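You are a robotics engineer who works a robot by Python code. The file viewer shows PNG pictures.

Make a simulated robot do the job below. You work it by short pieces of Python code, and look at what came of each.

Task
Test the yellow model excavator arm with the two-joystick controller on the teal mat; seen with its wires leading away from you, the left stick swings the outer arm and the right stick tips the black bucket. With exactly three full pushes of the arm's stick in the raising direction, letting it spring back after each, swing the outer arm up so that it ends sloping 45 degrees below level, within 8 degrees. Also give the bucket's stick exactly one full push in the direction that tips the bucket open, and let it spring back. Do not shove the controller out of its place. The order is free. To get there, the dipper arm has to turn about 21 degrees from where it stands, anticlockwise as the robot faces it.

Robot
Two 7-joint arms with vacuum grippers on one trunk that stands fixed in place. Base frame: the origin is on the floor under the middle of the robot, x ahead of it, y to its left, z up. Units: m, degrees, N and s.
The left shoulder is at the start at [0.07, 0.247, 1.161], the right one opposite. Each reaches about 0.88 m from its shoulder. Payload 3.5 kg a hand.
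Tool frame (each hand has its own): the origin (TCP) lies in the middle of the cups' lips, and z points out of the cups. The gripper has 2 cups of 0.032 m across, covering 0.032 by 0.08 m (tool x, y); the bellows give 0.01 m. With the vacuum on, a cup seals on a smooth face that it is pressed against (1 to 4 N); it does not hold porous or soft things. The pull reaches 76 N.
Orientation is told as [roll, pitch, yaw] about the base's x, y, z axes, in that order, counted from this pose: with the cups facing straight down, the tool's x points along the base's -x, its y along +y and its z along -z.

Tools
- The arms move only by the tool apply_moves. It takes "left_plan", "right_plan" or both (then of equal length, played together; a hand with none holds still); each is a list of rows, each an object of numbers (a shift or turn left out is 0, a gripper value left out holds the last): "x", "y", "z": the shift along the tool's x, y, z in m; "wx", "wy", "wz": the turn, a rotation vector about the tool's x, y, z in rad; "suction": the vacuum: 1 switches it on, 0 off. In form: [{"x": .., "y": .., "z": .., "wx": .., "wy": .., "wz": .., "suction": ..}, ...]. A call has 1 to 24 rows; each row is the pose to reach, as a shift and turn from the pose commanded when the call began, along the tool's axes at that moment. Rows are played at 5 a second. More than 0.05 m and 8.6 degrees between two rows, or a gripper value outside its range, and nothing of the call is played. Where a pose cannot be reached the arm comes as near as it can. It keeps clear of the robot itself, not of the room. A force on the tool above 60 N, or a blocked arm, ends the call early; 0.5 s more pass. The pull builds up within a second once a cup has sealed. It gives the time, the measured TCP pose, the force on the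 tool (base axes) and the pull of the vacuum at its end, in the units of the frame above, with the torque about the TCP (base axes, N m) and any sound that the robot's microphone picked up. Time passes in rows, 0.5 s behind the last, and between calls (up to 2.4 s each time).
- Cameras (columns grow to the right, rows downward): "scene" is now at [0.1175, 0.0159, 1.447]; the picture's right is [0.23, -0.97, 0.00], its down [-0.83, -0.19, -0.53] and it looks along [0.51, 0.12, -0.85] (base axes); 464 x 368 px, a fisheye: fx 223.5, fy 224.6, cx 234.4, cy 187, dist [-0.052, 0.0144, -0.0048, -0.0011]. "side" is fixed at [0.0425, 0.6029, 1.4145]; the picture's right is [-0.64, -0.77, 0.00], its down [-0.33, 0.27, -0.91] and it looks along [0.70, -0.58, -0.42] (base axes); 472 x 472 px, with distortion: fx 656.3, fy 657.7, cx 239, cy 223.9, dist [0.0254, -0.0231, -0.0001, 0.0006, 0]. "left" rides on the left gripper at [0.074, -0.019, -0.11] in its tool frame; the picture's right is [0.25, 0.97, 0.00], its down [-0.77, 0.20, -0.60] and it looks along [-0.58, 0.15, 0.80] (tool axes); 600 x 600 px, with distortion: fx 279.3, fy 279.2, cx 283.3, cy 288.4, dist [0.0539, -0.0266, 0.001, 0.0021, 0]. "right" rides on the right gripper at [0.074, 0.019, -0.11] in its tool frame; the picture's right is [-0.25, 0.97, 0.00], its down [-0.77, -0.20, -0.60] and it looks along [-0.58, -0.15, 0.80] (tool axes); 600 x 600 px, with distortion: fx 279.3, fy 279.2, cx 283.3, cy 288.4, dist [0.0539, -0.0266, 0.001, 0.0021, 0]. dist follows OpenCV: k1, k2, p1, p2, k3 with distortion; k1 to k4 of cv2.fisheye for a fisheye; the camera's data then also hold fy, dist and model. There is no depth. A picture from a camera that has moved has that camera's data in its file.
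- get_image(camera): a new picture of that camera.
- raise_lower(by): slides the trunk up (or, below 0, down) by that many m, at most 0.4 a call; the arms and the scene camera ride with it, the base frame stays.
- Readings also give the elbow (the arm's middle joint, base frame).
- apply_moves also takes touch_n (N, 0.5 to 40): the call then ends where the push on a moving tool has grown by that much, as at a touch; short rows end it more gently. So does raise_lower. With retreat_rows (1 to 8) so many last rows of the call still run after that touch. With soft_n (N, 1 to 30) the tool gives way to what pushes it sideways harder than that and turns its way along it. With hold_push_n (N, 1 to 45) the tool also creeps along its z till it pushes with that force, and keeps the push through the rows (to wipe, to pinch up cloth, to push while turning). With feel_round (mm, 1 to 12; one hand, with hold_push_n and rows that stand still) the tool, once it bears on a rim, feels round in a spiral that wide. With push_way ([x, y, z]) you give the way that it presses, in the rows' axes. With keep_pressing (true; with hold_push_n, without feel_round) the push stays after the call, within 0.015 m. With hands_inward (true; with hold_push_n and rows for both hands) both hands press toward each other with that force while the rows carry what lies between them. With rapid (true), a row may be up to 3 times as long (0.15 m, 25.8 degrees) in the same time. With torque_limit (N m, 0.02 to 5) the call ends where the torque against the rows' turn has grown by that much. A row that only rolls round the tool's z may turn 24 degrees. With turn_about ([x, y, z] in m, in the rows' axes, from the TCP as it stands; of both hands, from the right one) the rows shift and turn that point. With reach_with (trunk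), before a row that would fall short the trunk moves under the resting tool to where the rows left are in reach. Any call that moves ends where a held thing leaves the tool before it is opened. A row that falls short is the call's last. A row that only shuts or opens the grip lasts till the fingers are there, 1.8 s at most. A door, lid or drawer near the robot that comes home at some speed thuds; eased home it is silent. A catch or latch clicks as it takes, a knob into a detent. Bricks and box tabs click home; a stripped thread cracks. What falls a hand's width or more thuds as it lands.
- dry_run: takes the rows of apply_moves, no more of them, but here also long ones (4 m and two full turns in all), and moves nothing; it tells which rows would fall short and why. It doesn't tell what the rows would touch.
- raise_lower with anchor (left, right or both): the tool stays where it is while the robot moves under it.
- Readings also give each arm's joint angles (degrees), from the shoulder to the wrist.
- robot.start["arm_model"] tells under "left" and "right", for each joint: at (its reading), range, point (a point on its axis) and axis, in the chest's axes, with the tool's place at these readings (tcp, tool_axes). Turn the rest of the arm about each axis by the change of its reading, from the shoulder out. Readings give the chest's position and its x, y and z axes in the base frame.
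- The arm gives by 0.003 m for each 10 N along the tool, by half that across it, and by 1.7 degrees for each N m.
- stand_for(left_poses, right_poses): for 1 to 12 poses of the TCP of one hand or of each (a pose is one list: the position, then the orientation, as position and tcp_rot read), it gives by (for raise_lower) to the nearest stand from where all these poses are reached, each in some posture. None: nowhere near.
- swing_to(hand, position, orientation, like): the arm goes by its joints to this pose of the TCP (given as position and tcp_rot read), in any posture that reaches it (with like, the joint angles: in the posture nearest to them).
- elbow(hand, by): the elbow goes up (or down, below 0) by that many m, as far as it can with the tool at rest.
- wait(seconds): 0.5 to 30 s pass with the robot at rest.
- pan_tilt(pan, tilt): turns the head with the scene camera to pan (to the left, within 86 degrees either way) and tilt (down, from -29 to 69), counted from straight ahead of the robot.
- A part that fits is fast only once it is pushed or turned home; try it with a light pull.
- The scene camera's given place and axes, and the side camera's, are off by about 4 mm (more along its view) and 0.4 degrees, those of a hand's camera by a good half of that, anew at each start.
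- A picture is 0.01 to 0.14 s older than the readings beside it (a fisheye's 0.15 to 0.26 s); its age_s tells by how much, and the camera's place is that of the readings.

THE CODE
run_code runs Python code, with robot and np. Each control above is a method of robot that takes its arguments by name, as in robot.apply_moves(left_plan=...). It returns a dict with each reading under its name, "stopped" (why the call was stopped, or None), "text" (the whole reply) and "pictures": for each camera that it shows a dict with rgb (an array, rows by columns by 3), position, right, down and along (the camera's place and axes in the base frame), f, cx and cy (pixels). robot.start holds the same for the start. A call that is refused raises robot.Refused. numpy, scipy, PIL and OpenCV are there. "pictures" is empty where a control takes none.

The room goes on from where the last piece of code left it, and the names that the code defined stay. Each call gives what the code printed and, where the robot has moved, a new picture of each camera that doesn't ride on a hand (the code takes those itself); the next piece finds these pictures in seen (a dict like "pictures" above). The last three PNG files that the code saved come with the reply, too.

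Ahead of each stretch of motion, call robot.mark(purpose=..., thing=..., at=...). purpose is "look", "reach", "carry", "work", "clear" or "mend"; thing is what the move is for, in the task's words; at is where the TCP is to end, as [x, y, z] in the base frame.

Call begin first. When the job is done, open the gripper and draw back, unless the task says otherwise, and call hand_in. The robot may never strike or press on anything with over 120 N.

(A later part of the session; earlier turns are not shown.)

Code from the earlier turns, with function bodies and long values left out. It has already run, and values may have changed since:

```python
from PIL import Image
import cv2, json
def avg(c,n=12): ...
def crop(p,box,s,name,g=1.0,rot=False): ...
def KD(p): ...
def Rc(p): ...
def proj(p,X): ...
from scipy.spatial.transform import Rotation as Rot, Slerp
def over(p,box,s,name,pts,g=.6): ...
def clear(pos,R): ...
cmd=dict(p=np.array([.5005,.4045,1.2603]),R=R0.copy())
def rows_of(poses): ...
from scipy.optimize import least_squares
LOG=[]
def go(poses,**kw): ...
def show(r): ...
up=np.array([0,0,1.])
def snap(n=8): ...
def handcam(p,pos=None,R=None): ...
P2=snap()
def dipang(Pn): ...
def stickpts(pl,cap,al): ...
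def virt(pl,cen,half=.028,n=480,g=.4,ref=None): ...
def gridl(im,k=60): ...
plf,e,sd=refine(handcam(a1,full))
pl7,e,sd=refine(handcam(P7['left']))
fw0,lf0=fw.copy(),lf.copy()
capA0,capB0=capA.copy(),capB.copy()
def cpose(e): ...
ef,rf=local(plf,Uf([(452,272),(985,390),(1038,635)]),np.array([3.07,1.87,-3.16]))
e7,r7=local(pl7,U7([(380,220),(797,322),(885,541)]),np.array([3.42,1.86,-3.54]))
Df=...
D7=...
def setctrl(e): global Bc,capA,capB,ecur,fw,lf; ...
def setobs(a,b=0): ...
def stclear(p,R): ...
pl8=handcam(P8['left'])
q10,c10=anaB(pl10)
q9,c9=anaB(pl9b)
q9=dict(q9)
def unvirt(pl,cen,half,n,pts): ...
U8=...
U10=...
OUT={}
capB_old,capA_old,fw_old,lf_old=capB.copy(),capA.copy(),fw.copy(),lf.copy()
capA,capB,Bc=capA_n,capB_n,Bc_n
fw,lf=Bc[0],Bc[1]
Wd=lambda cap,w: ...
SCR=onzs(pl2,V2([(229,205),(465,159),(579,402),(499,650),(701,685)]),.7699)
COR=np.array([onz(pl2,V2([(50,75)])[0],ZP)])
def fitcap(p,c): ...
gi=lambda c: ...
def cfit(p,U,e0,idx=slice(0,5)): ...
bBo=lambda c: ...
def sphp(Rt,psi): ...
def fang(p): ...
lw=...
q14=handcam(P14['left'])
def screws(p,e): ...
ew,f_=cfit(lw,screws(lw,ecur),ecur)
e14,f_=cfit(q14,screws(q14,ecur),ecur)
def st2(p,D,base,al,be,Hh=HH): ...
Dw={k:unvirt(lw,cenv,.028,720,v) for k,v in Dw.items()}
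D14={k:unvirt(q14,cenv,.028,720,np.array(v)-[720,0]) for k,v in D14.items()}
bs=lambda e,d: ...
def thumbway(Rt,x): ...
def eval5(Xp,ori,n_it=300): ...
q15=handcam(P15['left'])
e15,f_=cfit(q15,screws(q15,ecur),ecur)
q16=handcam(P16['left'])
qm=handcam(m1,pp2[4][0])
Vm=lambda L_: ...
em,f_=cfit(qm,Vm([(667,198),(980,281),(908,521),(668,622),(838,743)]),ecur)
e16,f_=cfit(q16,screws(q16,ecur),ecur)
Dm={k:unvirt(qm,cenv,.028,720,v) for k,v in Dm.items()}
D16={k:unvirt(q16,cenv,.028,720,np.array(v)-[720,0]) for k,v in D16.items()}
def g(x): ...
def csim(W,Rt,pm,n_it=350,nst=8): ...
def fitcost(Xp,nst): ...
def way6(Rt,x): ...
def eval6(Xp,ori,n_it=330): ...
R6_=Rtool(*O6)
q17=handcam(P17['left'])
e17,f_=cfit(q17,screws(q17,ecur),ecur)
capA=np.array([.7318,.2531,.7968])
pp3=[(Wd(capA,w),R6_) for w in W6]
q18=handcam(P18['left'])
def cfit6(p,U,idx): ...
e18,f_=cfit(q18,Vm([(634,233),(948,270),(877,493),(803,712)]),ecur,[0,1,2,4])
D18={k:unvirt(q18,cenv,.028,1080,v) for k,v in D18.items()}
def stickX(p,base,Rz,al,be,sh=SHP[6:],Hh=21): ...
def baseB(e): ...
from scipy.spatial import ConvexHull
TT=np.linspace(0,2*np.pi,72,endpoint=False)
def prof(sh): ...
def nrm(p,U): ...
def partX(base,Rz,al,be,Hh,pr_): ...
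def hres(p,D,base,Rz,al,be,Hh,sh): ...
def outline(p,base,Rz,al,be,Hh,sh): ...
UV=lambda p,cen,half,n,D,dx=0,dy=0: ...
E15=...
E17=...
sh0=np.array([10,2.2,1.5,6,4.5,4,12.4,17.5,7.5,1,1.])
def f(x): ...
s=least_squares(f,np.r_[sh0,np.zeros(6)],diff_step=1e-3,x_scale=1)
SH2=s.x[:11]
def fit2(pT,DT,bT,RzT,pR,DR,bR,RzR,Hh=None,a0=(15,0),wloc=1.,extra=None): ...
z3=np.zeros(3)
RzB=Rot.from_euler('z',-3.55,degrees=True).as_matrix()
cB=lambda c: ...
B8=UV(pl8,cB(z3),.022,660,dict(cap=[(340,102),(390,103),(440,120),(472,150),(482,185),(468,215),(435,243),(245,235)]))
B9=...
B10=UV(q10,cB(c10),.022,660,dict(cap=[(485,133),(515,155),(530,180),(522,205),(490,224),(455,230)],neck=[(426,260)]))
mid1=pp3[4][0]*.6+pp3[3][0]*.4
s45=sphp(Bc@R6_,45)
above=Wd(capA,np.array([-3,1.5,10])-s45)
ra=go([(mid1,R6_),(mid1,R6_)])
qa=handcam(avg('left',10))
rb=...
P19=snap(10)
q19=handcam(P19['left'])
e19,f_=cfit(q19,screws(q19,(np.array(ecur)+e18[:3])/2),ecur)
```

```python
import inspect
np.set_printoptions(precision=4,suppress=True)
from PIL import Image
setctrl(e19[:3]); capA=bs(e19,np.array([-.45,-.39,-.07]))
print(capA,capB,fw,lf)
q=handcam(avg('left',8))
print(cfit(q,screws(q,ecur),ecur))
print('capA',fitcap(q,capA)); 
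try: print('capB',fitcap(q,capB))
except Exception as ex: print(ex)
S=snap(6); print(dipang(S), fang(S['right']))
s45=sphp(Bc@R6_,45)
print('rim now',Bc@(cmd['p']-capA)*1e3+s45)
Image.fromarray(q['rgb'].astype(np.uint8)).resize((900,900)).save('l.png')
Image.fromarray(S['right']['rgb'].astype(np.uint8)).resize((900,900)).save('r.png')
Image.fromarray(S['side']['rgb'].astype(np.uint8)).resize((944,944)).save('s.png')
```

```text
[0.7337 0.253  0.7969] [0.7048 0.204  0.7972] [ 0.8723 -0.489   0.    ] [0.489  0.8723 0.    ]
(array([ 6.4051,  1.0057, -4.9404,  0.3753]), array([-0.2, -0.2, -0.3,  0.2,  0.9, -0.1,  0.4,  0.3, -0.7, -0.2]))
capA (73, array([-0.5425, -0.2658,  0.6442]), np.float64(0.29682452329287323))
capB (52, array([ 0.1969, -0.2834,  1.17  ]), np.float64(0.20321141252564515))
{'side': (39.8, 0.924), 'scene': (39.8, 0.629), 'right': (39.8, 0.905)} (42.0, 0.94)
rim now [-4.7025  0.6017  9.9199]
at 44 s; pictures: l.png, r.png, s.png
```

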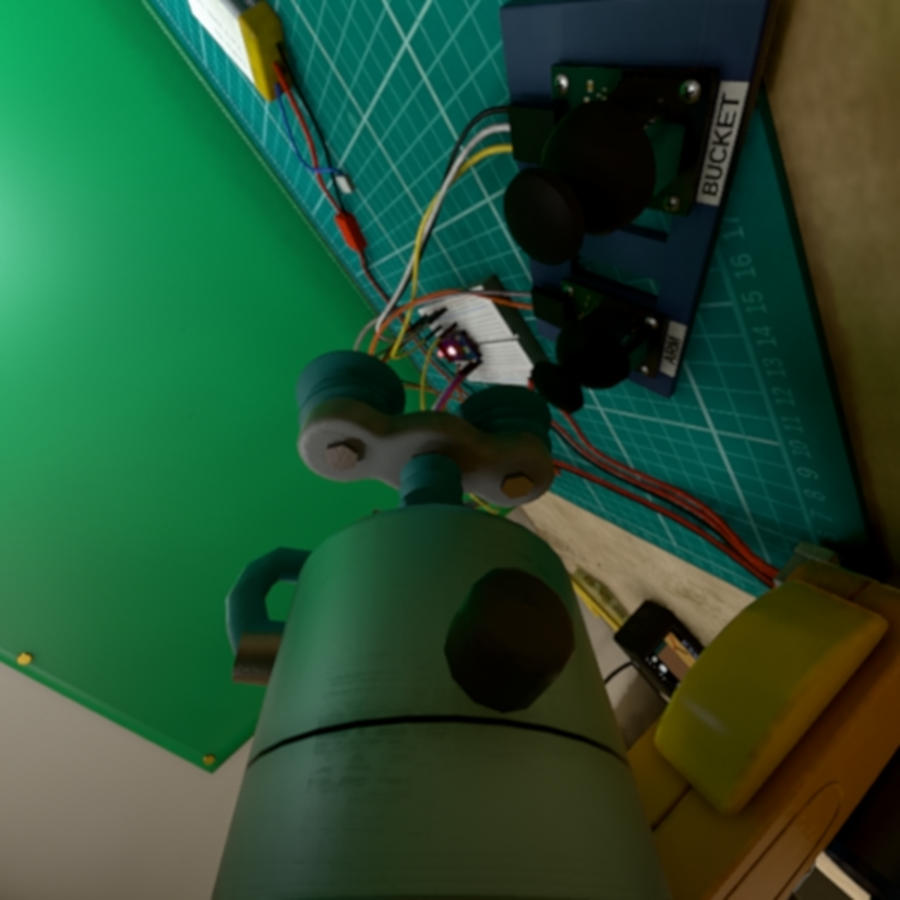

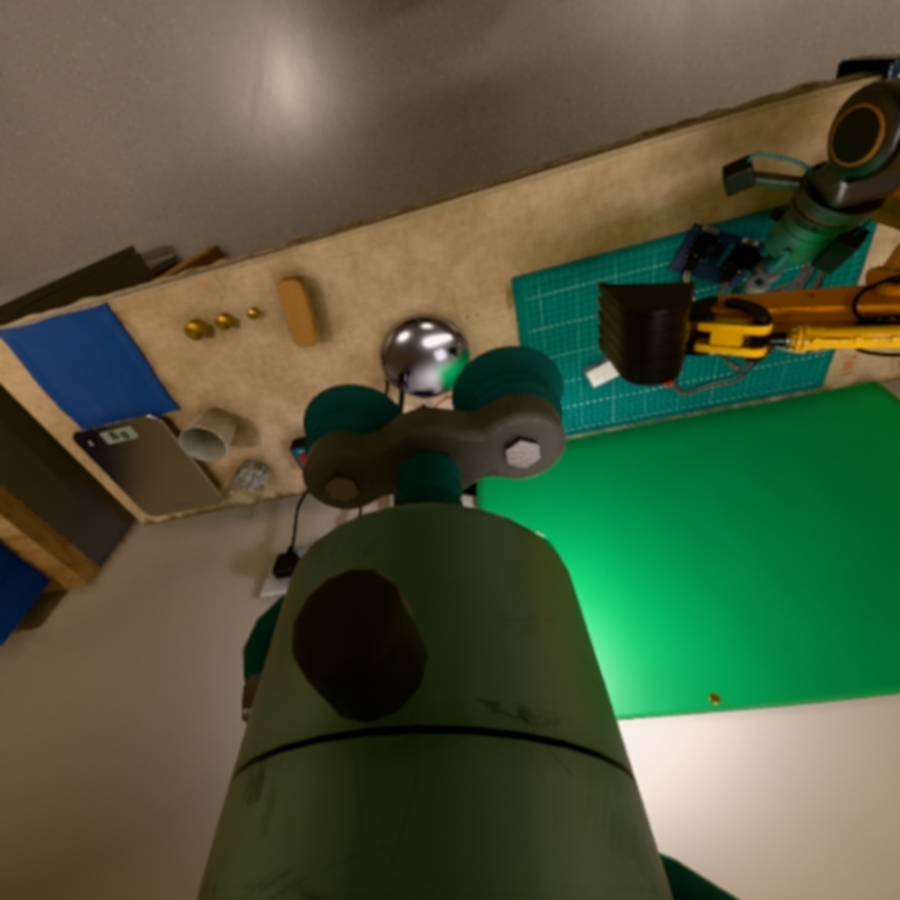

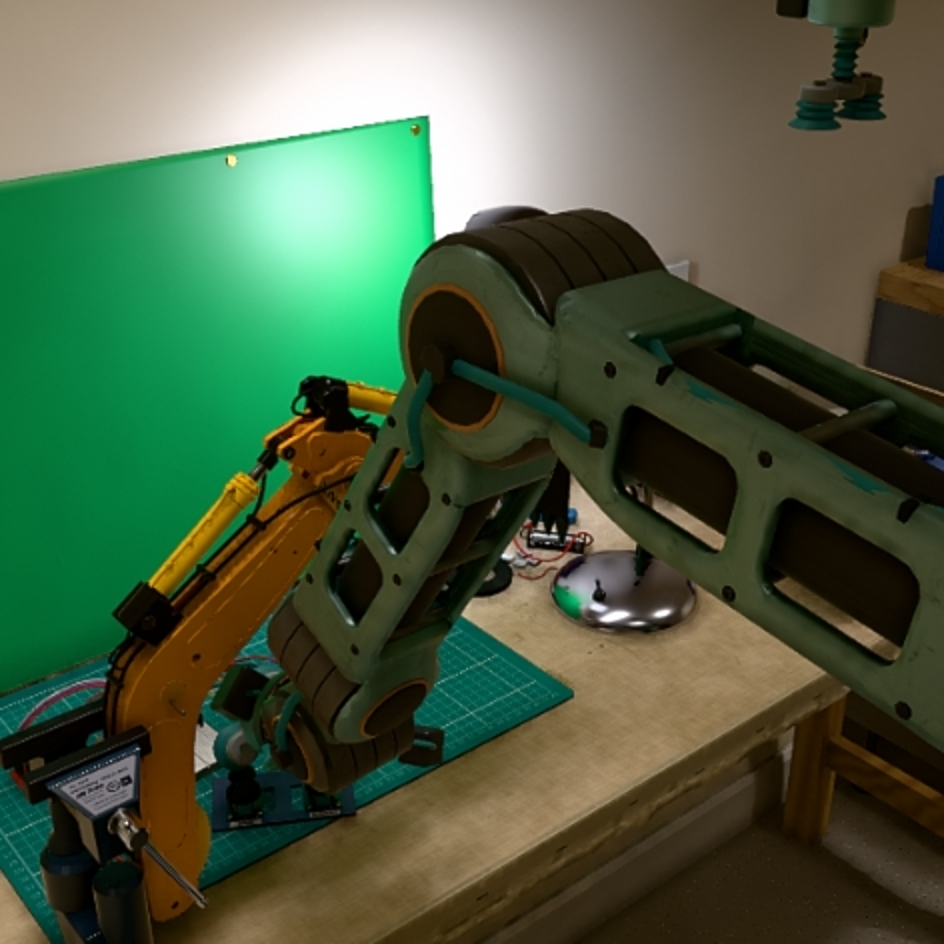

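```python
TP=lambda cap,w:(Wd(cap,np.array(w,float)-s45),R6_)
pull=[(2.5,1.3,9),(3,1.3,6),(2.4,1.3,3.6),(-0.7,0.8,4.1),(-3.8,0.3,4.8)]
rel=[(-1.5,0.3,6.2),(-1.5,0.3,8),(-6,0.3,10)]
firm=[(-15,-2.8,5.7),(-8,-2.8,3.2),(3.1,-3.4,1.65),(10.6,-1.9,-0.6),(19,0.5,-3.15)]
for a in (21,14):
    setobs(a,7)
    print(a)
    for w in pull+rel: print('A',w,clear(*TP(capA,w)),stclear(*TP(capA,w)))
    for w in firm: print('B',w,clear(*TP(capB,w)),stclear(*TP(capB,w)))
print(robot.dry_run(left_plan=rows_of([TP(capA,w) for w in pull+rel]+[TP(capB,w) for w in firm]))['text'])
print(len(LOG)); 
for r in LOG[-22:]: print(r['clock'],r.get('heard'),np.round(r['left_force'],1),r['stopped'])
```

```text
21
A (2.5, 1.3, 9) {'boom': 0.022, 'dip': 0.077, 'buck': 0.085, 'vise': 0.057} [0.0035, 0.0391]
A (3, 1.3, 6) {'boom': 0.023, 'dip': 0.079, 'buck': 0.086, 'vise': 0.057} [0.0013, 0.0375]
A (2.4, 1.3, 3.6) {'boom': 0.025, 'dip': 0.081, 'buck': 0.087, 'vise': 0.058} [0.0008, 0.0364]
A (-0.7, 0.8, 4.1) {'boom': 0.026, 'dip': 0.082, 'buck': 0.088, 'vise': 0.057} [0.0005, 0.0362]
A (-3.8, 0.3, 4.8) {'boom': 0.026, 'dip': 0.083, 'buck': 0.09, 'vise': 0.057} [0.0007, 0.0364]
A (-1.5, 0.3, 6.2) {'boom': 0.025, 'dip': 0.081, 'buck': 0.088, 'vise': 0.057} [0.0009, 0.0368]
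A (-1.5, 0.3, 8) {'boom': 0.024, 'dip': 0.08, 'buck': 0.087, 'vise': 0.057} [0.002, 0.0378]
A (-6, 0.3, 10) {'boom': 0.023, 'dip': 0.081, 'buck': 0.09, 'vise': 0.055} [0.0049, 0.0386]
B (-15, -2.8, 5.7) {'boom': 0.067, 'dip': 0.073, 'buck': 0.074, 'vise': 0.11} [0.0375, 0.0048]
B (-8, -2.8, 3.2) {'boom': 0.069, 'dip': 0.07, 'buck': 0.068, 'vise': 0.113} [0.0351, 0.0011]
B (3.1, -3.4, 1.65) {'boom': 0.072, 'dip': 0.062, 'buck': 0.059, 'vise': 0.116} [0.0349, 0.0004]
B (10.6, -1.9, -0.6) {'boom': 0.071, 'dip': 0.059, 'buck': 0.054, 'vise': 0.117} [0.0344, 0.0007]
B (19, 0.5, -3.15) {'boom': 0.069, 'dip': 0.056, 'buck': 0.05, 'vise': 0.118} [0.0351, 0.0013]
14
A (2.5, 1.3, 9) {'boom': 0.022, 'dip': 0.069, 'buck': 0.063, 'vise': 0.057} [0.0035, 0.0391]
A (3, 1.3, 6) {'boom': 0.023, 'dip': 0.071, 'buck': 0.064, 'vise': 0.057} [0.0013, 0.0375]
A (2.4, 1.3, 3.6) {'boom': 0.025, 'dip': 0.073, 'buck': 0.065, 'vise': 0.058} [0.0008, 0.0364]
A (-0.7, 0.8, 4.1) {'boom': 0.026, 'dip': 0.074, 'buck': 0.066, 'vise': 0.057} [0.0005, 0.0362]
A (-3.8, 0.3, 4.8) {'boom': 0.026, 'dip': 0.075, 'buck': 0.068, 'vise': 0.057} [0.0007, 0.0364]
A (-1.5, 0.3, 6.2) {'boom': 0.025, 'dip': 0.073, 'buck': 0.066, 'vise': 0.057} [0.0009, 0.0368]
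A (-1.5, 0.3, 8) {'boom': 0.024, 'dip': 0.072, 'buck': 0.066, 'vise': 0.057} [0.002, 0.0378]
A (-6, 0.3, 10) {'boom': 0.023, 'dip': 0.073, 'buck': 0.069, 'vise': 0.055} [0.0049, 0.0386]
B (-15, -2.8, 5.7) {'boom': 0.067, 'dip': 0.065, 'buck': 0.059, 'vise': 0.11} [0.0375, 0.0048]
B (-8, -2.8, 3.2) {'boom': 0.069, 'dip': 0.063, 'buck': 0.053, 'vise': 0.113} [0.0351, 0.0011]
B (3.1, -3.4, 1.65) {'boom': 0.072, 'dip': 0.054, 'buck': 0.043, 'vise': 0.116} [0.0349, 0.0004]
B (10.6, -1.9, -0.6) {'boom': 0.071, 'dip': 0.051, 'buck': 0.037, 'vise': 0.117} [0.0344, 0.0007]
B (19, 0.5, -3.15) {'boom': 0.069, 'dip': 0.047, 'buck': 0.031, 'vise': 0.118} [0.0351, 0.0013]
every row is in reach
27
11.5 None [ 0.2  0.  -0.5] None
12.1 None [0.  0.2 0.9] None
13.0 None [0.5 1.1 0.6] None
14.1 None [-0.2  0.2 -0.3] None
15.8 None [-0.7  0.3  0.4] None
16.6 None [-0.6 -0.5 -0.9] None
17.4 None [0.1 0.6 0.6] None
18.7 None [-1.   0.3  0.2] None
21.4 None [-1.1  0.8  0.6] None
22.7 None [0.5 0.  0.9] None
24.8 None [ 0.3  0.1 -0.4] None
26.2 thud [ 0.  -0.6  1.8] None
28.0 None [ 1.  -0.2 -0.1] None
30.0 None [ 0.7 -0.2  1.9] None
33.9 None [0.2 0.8 0.1] None
35.2 None [0.  0.  0.1] None
36.5 thud [0.6 0.2 1.1] None
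38.0 None [ 0.5 -0.5 -0.7] None
39.3 None [-0.1 -0.2  0. ] None
40.3 thud [-3.5  1.3  4.2] None
42.5 None [-1.4 -0.2  4.1] None
43.8 None [ 0.8 -0.2 -0.7] None
at 44 s; pictures: scene, side
```

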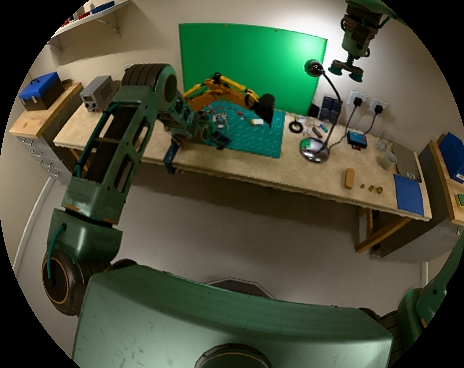

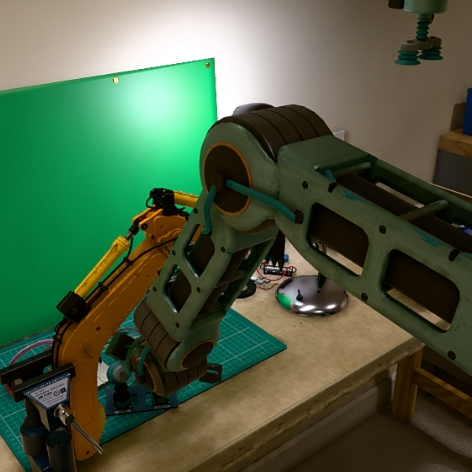

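```python
dAB=Bc@(capB-capA)*1e3; print(dAB)
over_=[TP(capA,w) for w in[(-1.5,0.3,6.2),(-1.5,0.3,8),(-6,-2,11.5),(-12,-15,13.5),(-16,-33,13.5),(-17,-50,11)]]+[TP(capB,(-15.5,-2.8,6.5))]
setobs(18,7)
chk=[(min(clear(*p).values()),stclear(*p)) for p in over_]; print(chk)
assert min(c[1][1] for c in chk)>0.004 and min(c[1][0] for c in chk[2:])>0.004
robot.mark(purpose='mend',thing="arm's stick: ease it part-way back to lower the overshot outer arm",at=[float(v) for v in TP(capA,pull[-1])[0]])
r=go([TP(capA,w) for w in pull]); show(r); print(r.get('heard'))
hist=[]
for i in range(40):
    a=fang(gi('right')); hist.append(a)
    if a[0]<=26.2: break
    if i>=5 and abs(hist[-1][0]-hist[-5][0])<0.3: break
if hist[-1][0]<=26.2:
    robot.mark(purpose='reach',thing="bucket's stick",at=[float(v) for v in over_[-1][0]])
    r=go(over_); show(r); print(r.get('heard'))
print(hist)
print([fang(gi('right')) for i in range(3)])
```

```text
[ -1.2172 -56.9189   0.3107]
[(0.025, [0.0009, 0.0368]), (0.024, [0.002, 0.0378]), (0.024, [0.0066, 0.0374]), (0.033, [0.0125, 0.0273]), (0.044, [0.0226, 0.0153]), (0.057, [0.0323, 0.0082]), (0.066, [0.038, 0.0056])]
{'stopped': None, 'clock': 45.3, 'left_position': [0.7471, 0.2353, 0.8283], 'left_tcp_rot': [-48.6, -36.9, 54.0], 'left_force': [0.5, 0.2, 1.8], 'left_torque': [0.03, 0.04, 0.0], 'chest position': [-0.0002, -0.0004, 1.1592]} cmd [0.7469 0.2357 0.8269] [-48.533  -36.8456  54.08  ]
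None
{'stopped': None, 'clock': 49.9, 'left_position': [0.7062, 0.1902, 0.8292], 'left_tcp_rot': [-48.6, -36.9, 54.1], 'left_force': [0.4, 0.0, -0.1], 'left_torque': [-0.01, 0.01, 0.03], 'chest position': [0.0, -0.0006, 1.1593]} cmd [0.7063 0.1897 0.8289] [-48.533  -36.8456  54.08  ]
None
[(39.7, 0.94), (38.6, 0.94), (37.4, 0.94), (36.5, 0.94), (35.5, 0.94), (34.6, 0.94), (33.8, 0.94), (32.6, 0.94), (32.1, 0.94), (30.7, 0.94), (30.1, 0.94), (28.8, 0.94), (28.6, 0.94), (27.5, 0.93), (26.5, 0.94), (25.5, 0.94)]
[(22.3, 0.95), (22.3, 0.95), (22.3, 0.95)]
at 50 s; pictures: scene, side
```

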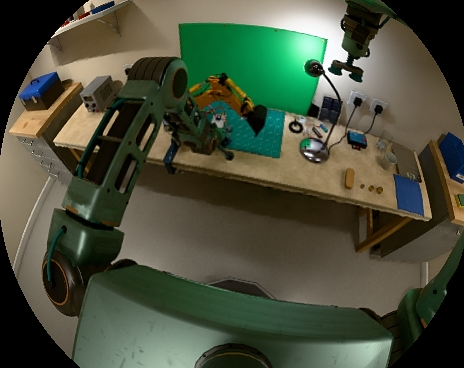

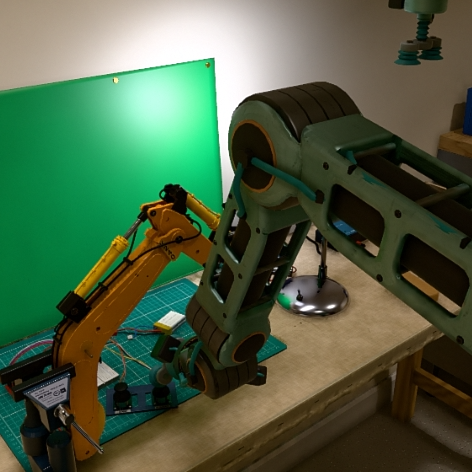

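```python
S=snap(6); print(dipang(S), fang(S['right']))
q=handcam(avg('left',10))
try: print('capB',fitcap(q,capB))
except Exception as ex: print(ex)
im=(255*(q['rgb']/255)**.6).astype(np.uint8)
im=cv2.resize(im,None,fx=2,fy=2,interpolation=cv2.INTER_CUBIC)
T=cpose(ecur)[0]
for X in list(T(np.vstack([SCR,COR])))+[capA,capB]:
    u=proj(q,X[None])[0]; cv2.circle(im,tuple(int(round(v*2+.5)) for v in u),3,(255,0,0),1)
Image.fromarray(im).save('l.png')
```

```text
{'side': (22.2, 0.974), 'scene': (24.6, 0.817), 'right': (23.2, 0.953)} (22.3, 0.95)
capB (39, array([ 0.0251, -1.0293, -0.3156]), np.float64(0.12480048128834446))
at 50 s; pictures: l.png
```

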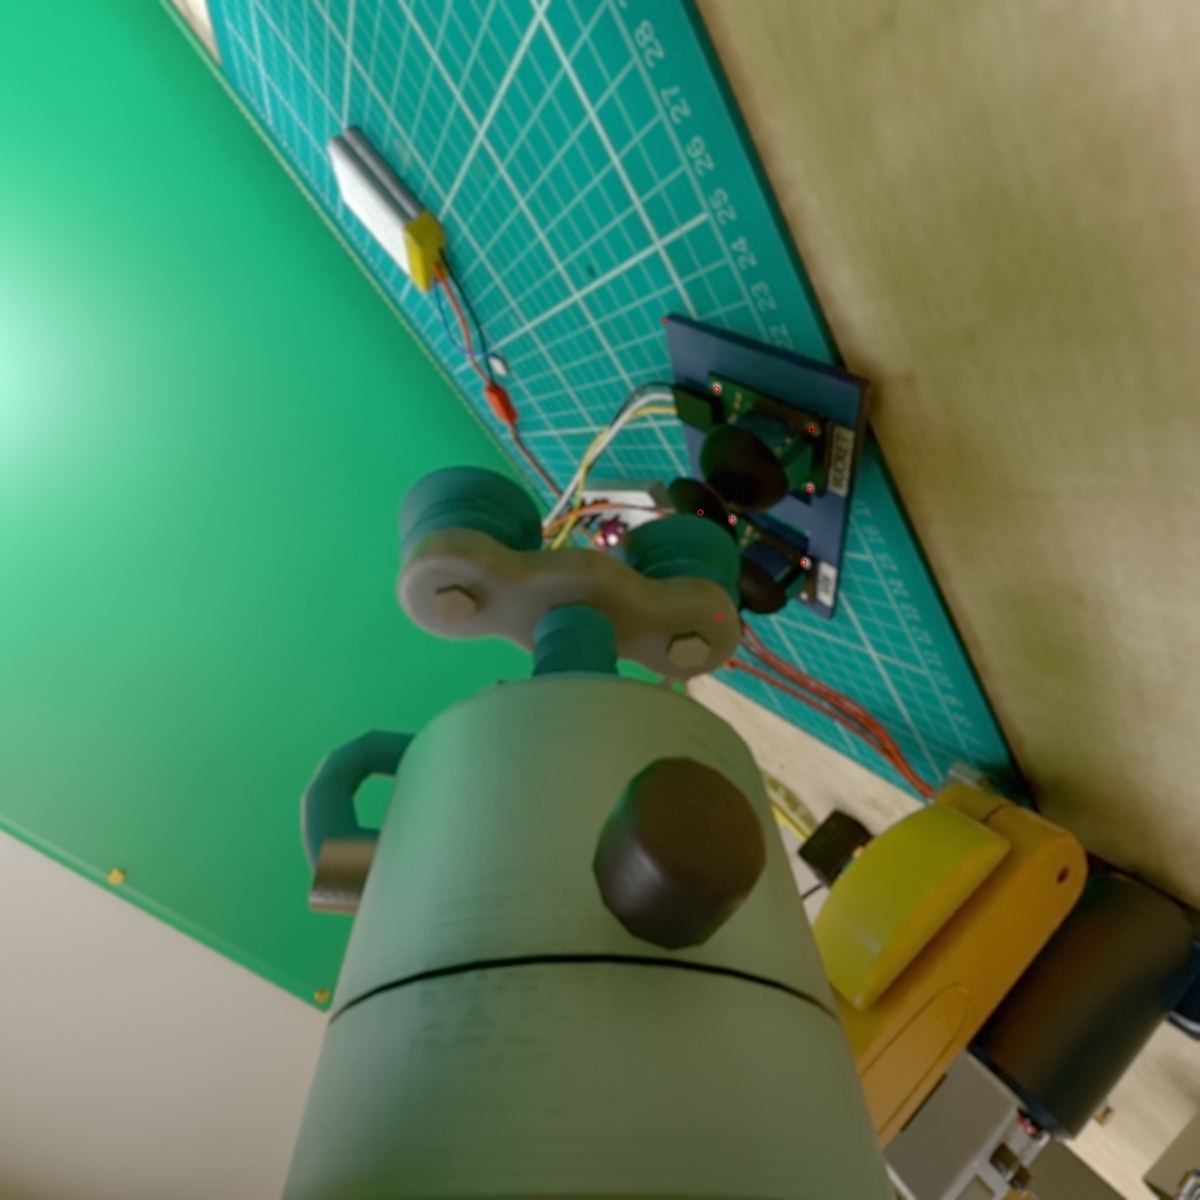

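```python
e20,res=cfit(q,screws(q,ecur),ecur); print(e20,res)
cB=cpose(e20[:3])[0](capB0+np.array([-.0005,.0002,.0002]))+e20[3]*1e-3*up
print(capB,cB,Bc@(cB-capB)*1e3)
n,x,s=fitcap(q,cB); print(n,x,s, Bc@x)
over(q,(320,190,430,290),9,'l.png',stickpts(q,cB,0))
print(way6(Bc@R6_,OUT[(-8,58,45),'firm'])+s45)
print([k for k in OUT])
```

```text
[ 6.0283  0.3886 -4.5536 -0.2612] [-0.1  0.2 -0.2 -0.3  0.6  0.3  0.   0.2 -0.4 -0.4]
[0.7048 0.204  0.7972] [0.7044 0.2035 0.7969] [-0.1283 -0.6536 -0.2612]
39 [ 0.229  -0.62    0.0541] 0.09929608804837223 [ 0.5029 -0.4288  0.0541]
[[-12.0111  -2.7845   4.1865]
 [ -8.0111  -2.7845   3.1865]
 [  3.1428  -3.4205   1.6459]
 [ 10.5694  -1.9268  -0.6131]
 [ 18.9819   0.4779  -3.1467]
 [ 18.9819   0.4779  -3.1467]]
[((-5, 55, 30), 'low'), ((-5, 55, 30), 'up'), ((-10, 50, 50), 'low'), ((-10, 50, 50), 'up'), ((-12, 62, 60), 'low'), ((-12, 62, 60), 'up'), ((-10, 50, 50), 'fine'), ((-10, 52, 48), 'fine'), ((-10, 52, 48), 'low2'), ((-8, 58, 45), 'low2'), ((-10, 52, 48), 'quick'), ((-8, 57, 45), 'thumb'), ((-10, 64, 45), 'thumb'), ((-10, 65, 45), 'thumb'), ((-12, 73, 45), 'thumb'), ((-6, 53, 40), 'firm'), ((-8, 58, 45), 'firm'), ((-8, 64, 45), 'firm')]
at 50 s; pictures: l.png
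```

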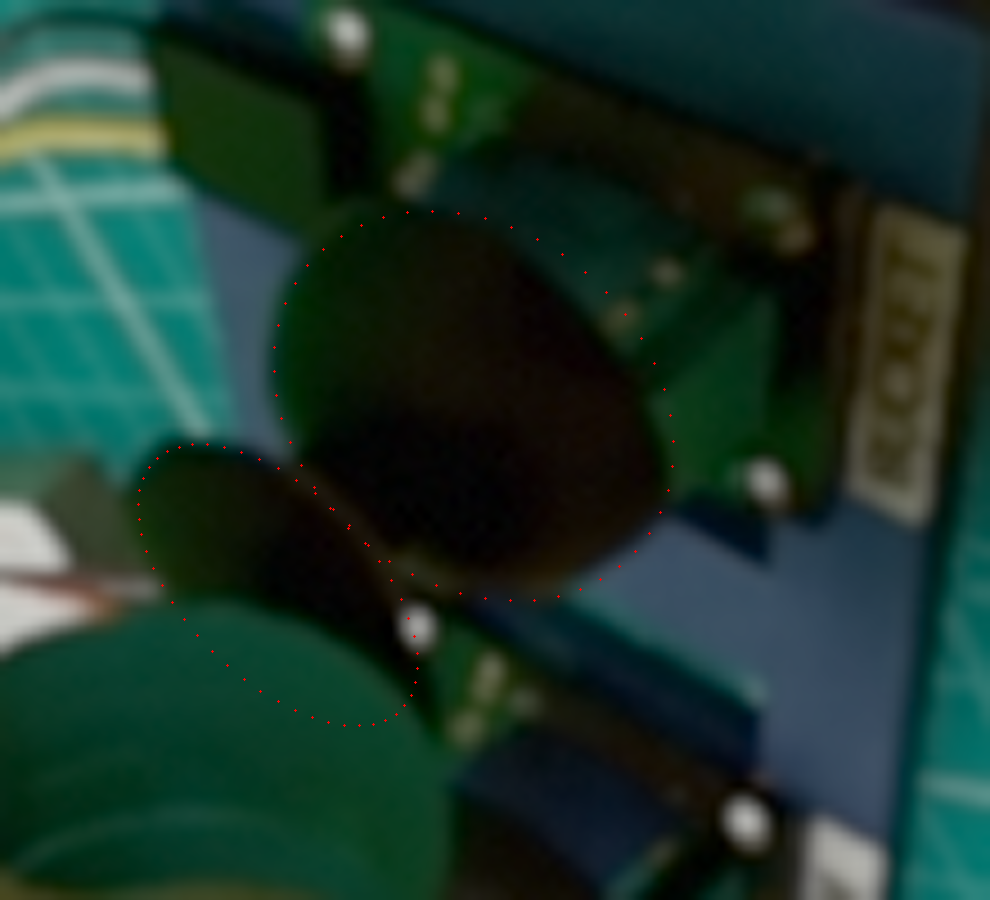

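```python
setctrl(e20[:3]); capA=bs(e20,np.array([-.45,-.39,-.07]))
capB=cB+0.6*x*1e-3; capB[2]=0.7965
s45=sphp(Bc@R6_,45)
qB0=q
pushB=[(-8,-2.8,3.2),(3.1,-3.4,1.65),(10.6,-1.9,-0.6),(18.3,0.3,-2.95)]
robot.mark(purpose='work',thing="bucket's stick: one full push in the opening direction",at=[float(v) for v in TP(capB,pushB[-1])[0]])
r=go([TP(capB,w) for w in pushB]); show(r); print(r.get('heard')); print(r['text'][:600])
pb=gi('left')
qb=handcam(pb,np.array(r['left_position']))
over(qb,(310,190,450,310),7,'l.png',stickpts(qb,capB,20))
print(fang(gi('right')))
```

```text
{'stopped': None, 'clock': 51.0, 'left_position': [0.7368, 0.1745, 0.82], 'left_tcp_rot': [-48.3, -36.9, 54.0], 'left_force': [-1.4, 0.4, 2.1], 'left_torque': [0.06, 0.1, 0.03], 'chest position': [-0.0009, 0.0006, 1.1603]} cmd [0.737  0.1751 0.8187] [-48.533  -36.8456  54.08  ]
thud
clock: 51.0
left_position: [0.7368, 0.1745, 0.82]
left_tcp_rot: [-48.3, -36.9, 54.0]
left_force: [-1.4, 0.4, 2.1]
left_torque: [0.06, 0.1, 0.03]
left_pull: 0.1
left_joint angles: [104.3, -3.6, 3.0, 82.0, -2.4, 35.4, 39.8]
left_elbow: [0.4255, 0.2222, 1.2156]
right_position: [0.5515, -0.1201, 1.2468]
right_tcp_rot: [0.0, 0.0, 0.1]
right_force: [0.3, 0.1, 0.5]
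right_torque: [0.0, 0.04, 0.04]
right_pull: 0.1
right_joint angles: [152.2, -2.6, 31.1, 73.1, 54.9, -75.4, -24.9]
right_elbow: [0.2601, -0.2123, 1.4669]
left joints allow a turn about the tool's z of: [240.0, -260.0]
trunk travel left (dow
(23.2, 0.95)
at 51 s; pictures: scene, side, l.png
```

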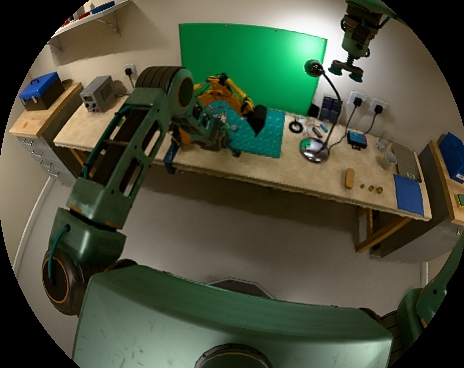

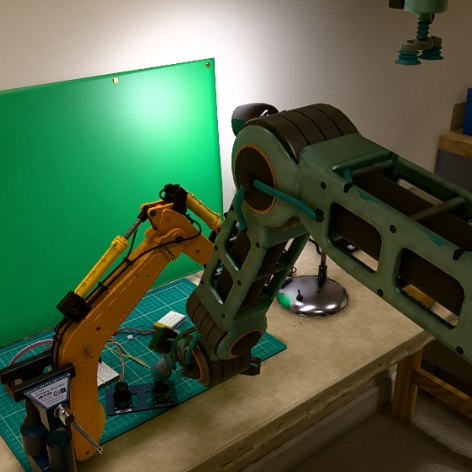

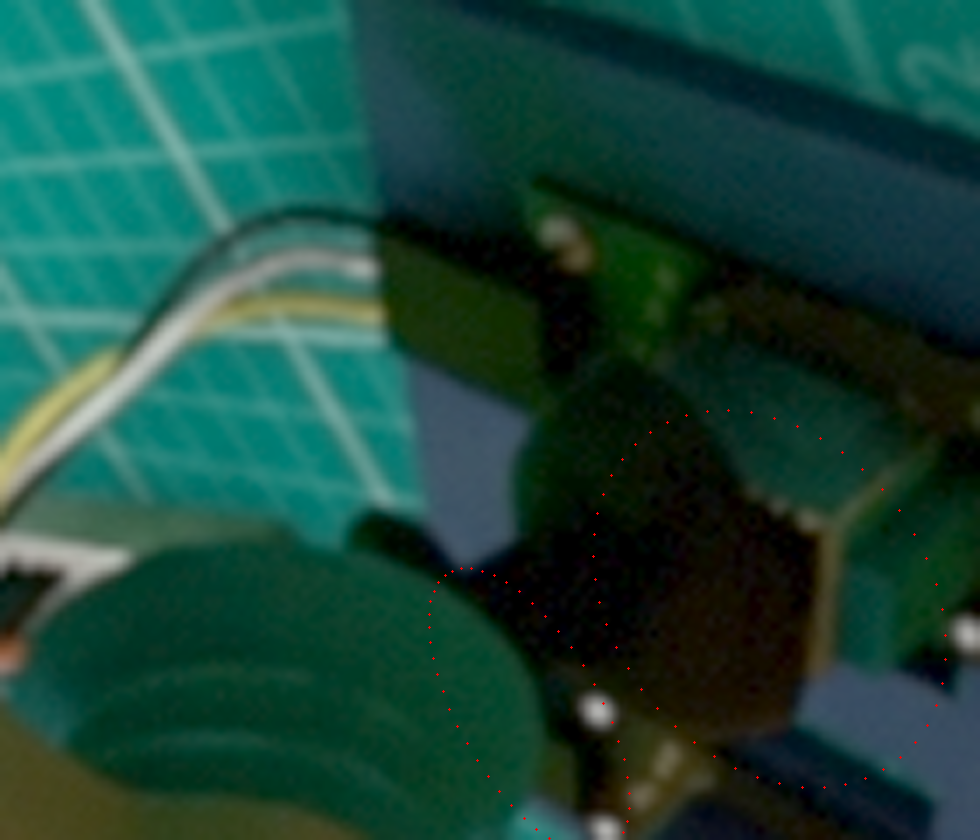

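```python
rr=robot.get_image(camera='left'); print({k:v for k,v in rr.items() if k in('clock','left_position','left_force','left_torque')})
qb=avg('left',8)
qb=handcam(qb,np.array(r['left_position']))
e21,res=cfit(qb,screws(qb,ecur),ecur); print(e21,res)
cB2=cpose(e21[:3])[0](capB0+np.array([-.0005,.0002,.0002]))+e21[3]*1e-3*up+x*1e-3
over(qb,(335,225,455,325),8,'l.png',stickpts(qb,cB2,np.radians(20)))
over(qb,(335,225,455,325),8,'l2.png',stickpts(qb,cB2,np.radians(25)))
```

```text
{}
[ 3.426  -4.3022 -4.5653  1.6832] [ 1.3 -5.3 -0.3 -0.2 -2.5  4.3  6.6  2.5 -4.  -0.7]
at 51 s; pictures: l.png, l2.png
```

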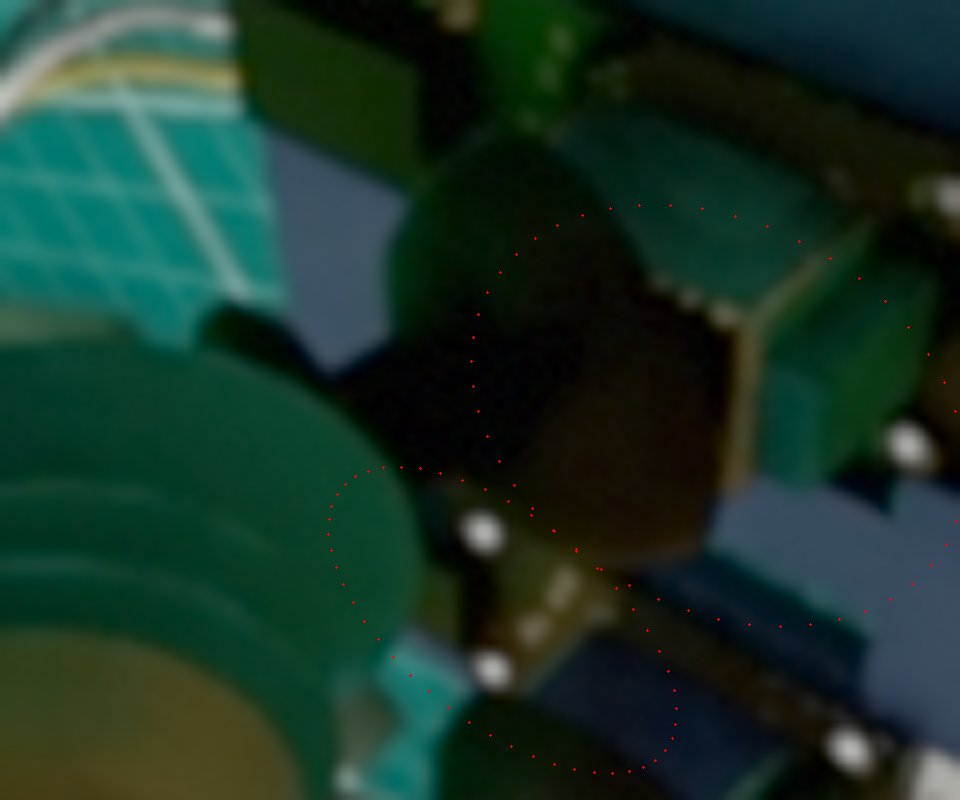

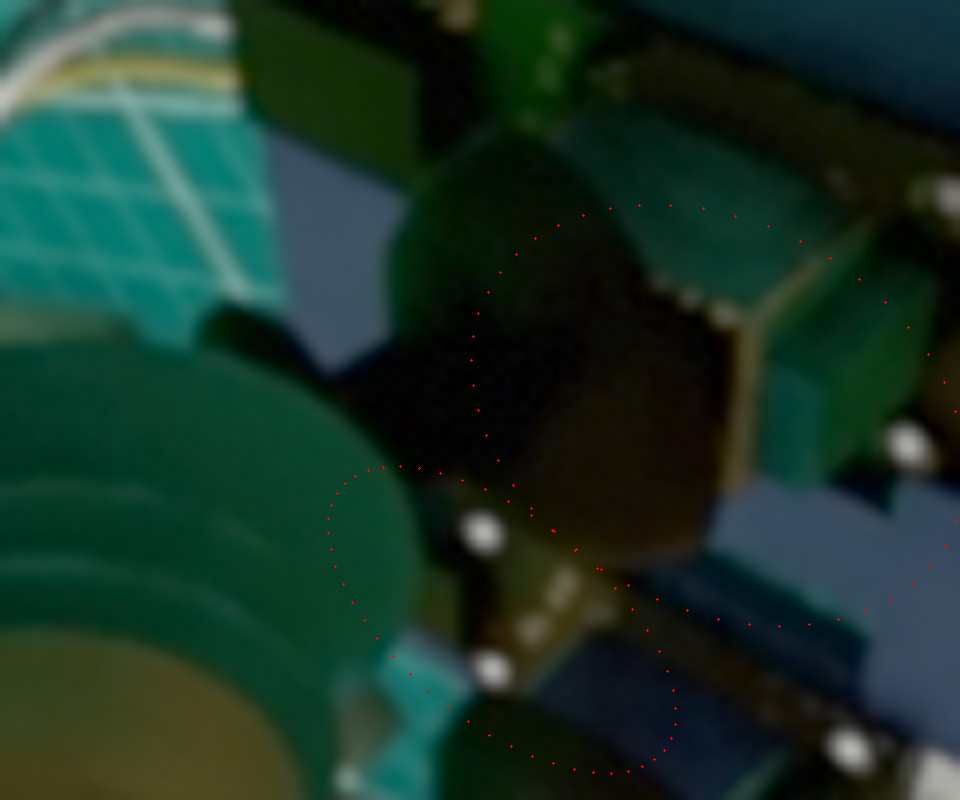

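```python
U0=proj(qb,cpose(ecur)[0](SCR)); print(U0.round(1))
cand=np.array([[389.6,222.7],[448.0,280.2],[394.8,291.1],[452.7,249.1],[440.5,318]])
from scipy.optimize import linear_sum_assignment as lsa
D=np.linalg.norm((U0-U0.mean(0))[:,None]-(cand-cand.mean(0))[None],axis=2); U=cand[lsa(D)[1]]
e21,res=cfit(qb,U,ecur); print(e21,res)
e21,res=cfit(qb,screws(qb,e21[:3]),e21[:3]); print(e21,res)
cB2=cpose(e21[:3])[0](capB0+np.array([-.0005,.0002,.0002]))+e21[3]*1e-3*up+x*1e-3
print(Bc@(cB2-capB)*1e3)
over(qb,(335,225,455,325),8,'l.png',stickpts(qb,cB2,20))
over(qb,(335,225,455,325),8,'l2.png',stickpts(qb,cB2,15))
crop(qb,(150,50,550,450),2.5,'l3.png',g=.6)
```

```text
[[402.5 227.6]
 [468.9 257.5]
 [459.9 287.7]
 [400.2 294. ]
 [446.2 322.3]]
[10.0777 -1.0845 -1.6513  0.5956] [ 0.3  0.1 -0.1 -0.6  0.2  0.3  0.   0.4 -0.5 -0. ]
[ 9.7518 -1.4458 -1.7791  0.8271] [ 0.6  0.  -0.5 -0.7  0.7  0.4 -0.1  0.5 -0.7 -0. ]
[ 5.4498 -1.7206  1.572 ]
at 51 s; pictures: l.png, l2.png, l3.png
```

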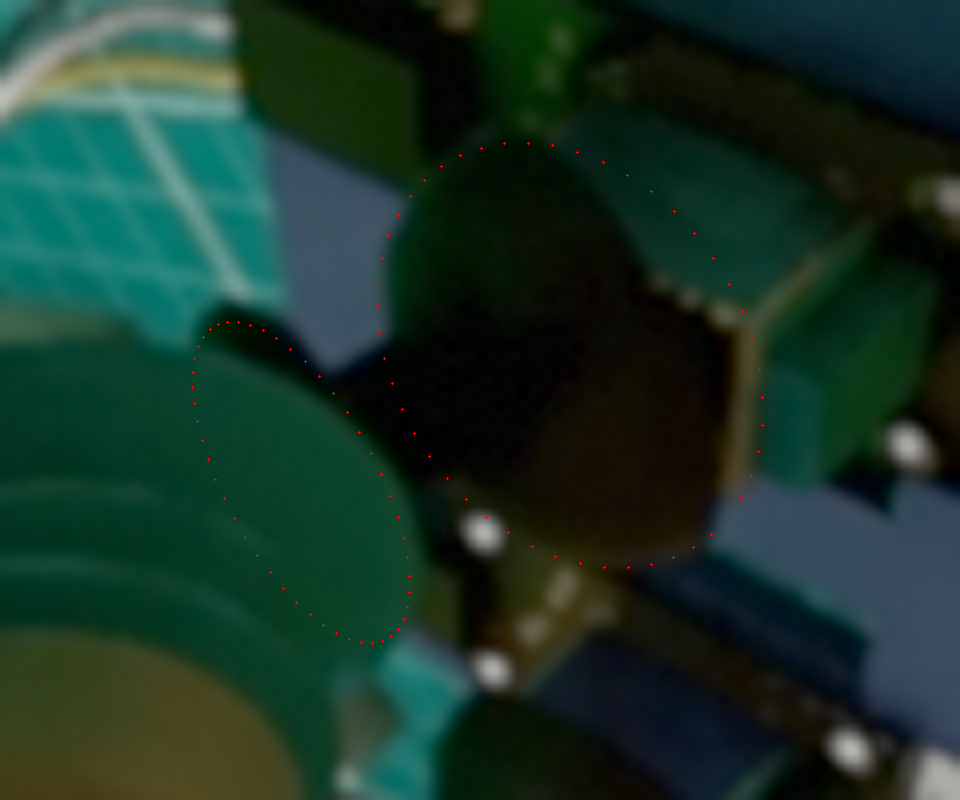

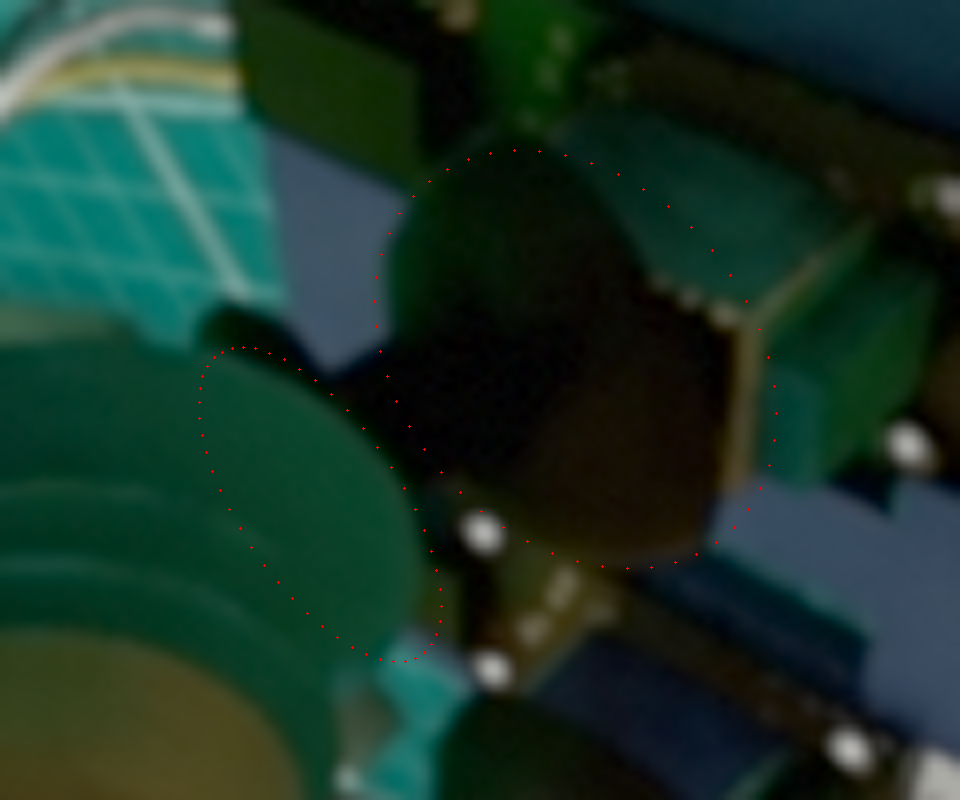

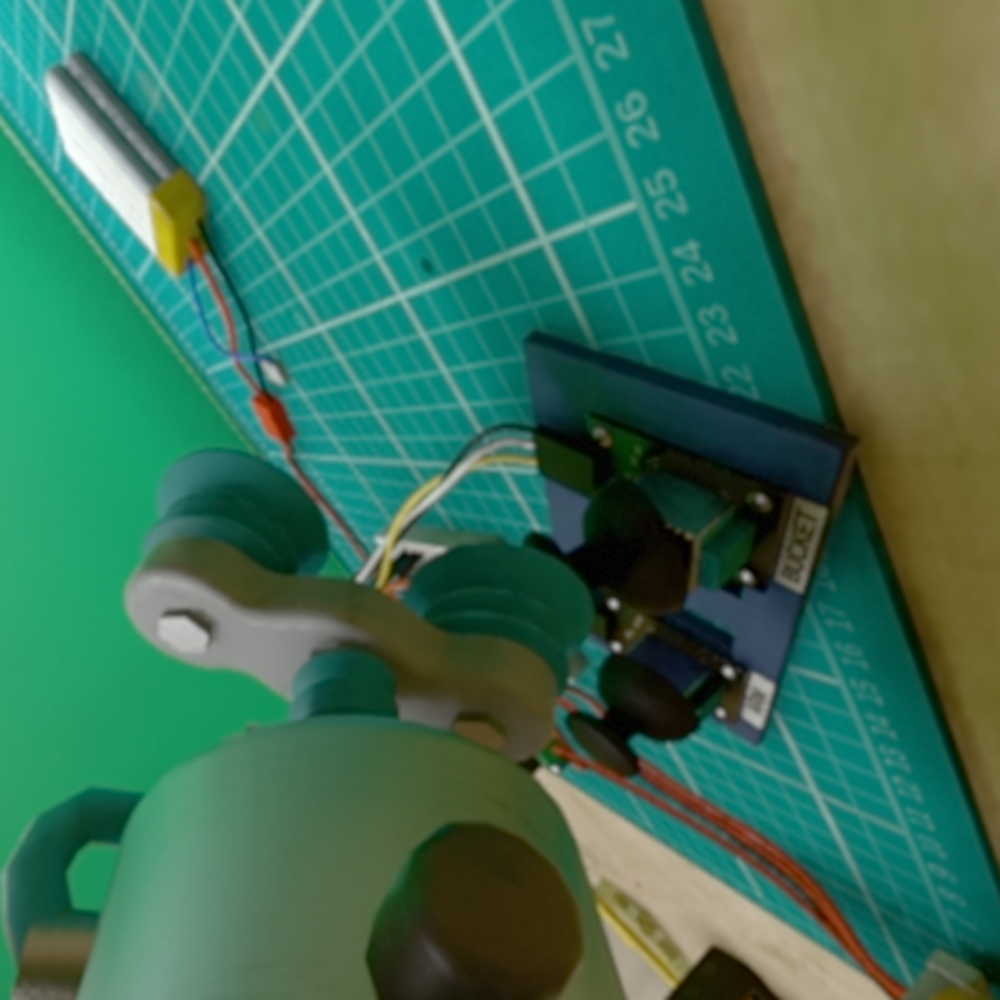

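```python
S2=snap(6); print(dipang(S2),fang(S2['right']))
def cr(p,box,s,g=.6):
    im=p['rgb'].astype(float)[box[1]:box[3],box[0]:box[2]]
    return cv2.resize(255*(im/255.)**g,None,fx=s,fy=s,interpolation=cv2.INTER_CUBIC).clip(0,255).astype(np.uint8)
Image.fromarray(np.hstack([cr(Z['scene'],(200,65,290,160),5) for Z in (P2,S,S2)])).save('a.png')
Image.fromarray(np.vstack([cr(Z['right'],(400,130,600,270),3) for Z in (P2,S,S2)])).save('b.png')
crop(qa,(150,50,550,450),2.5,'l3.png',g=.6)
```

```text
{'side': (22.2, 0.974), 'scene': (24.6, 0.806), 'right': (24.0, 0.951)} (23.0, 0.95)
at 51 s; pictures: a.png, b.png, l3.png
```

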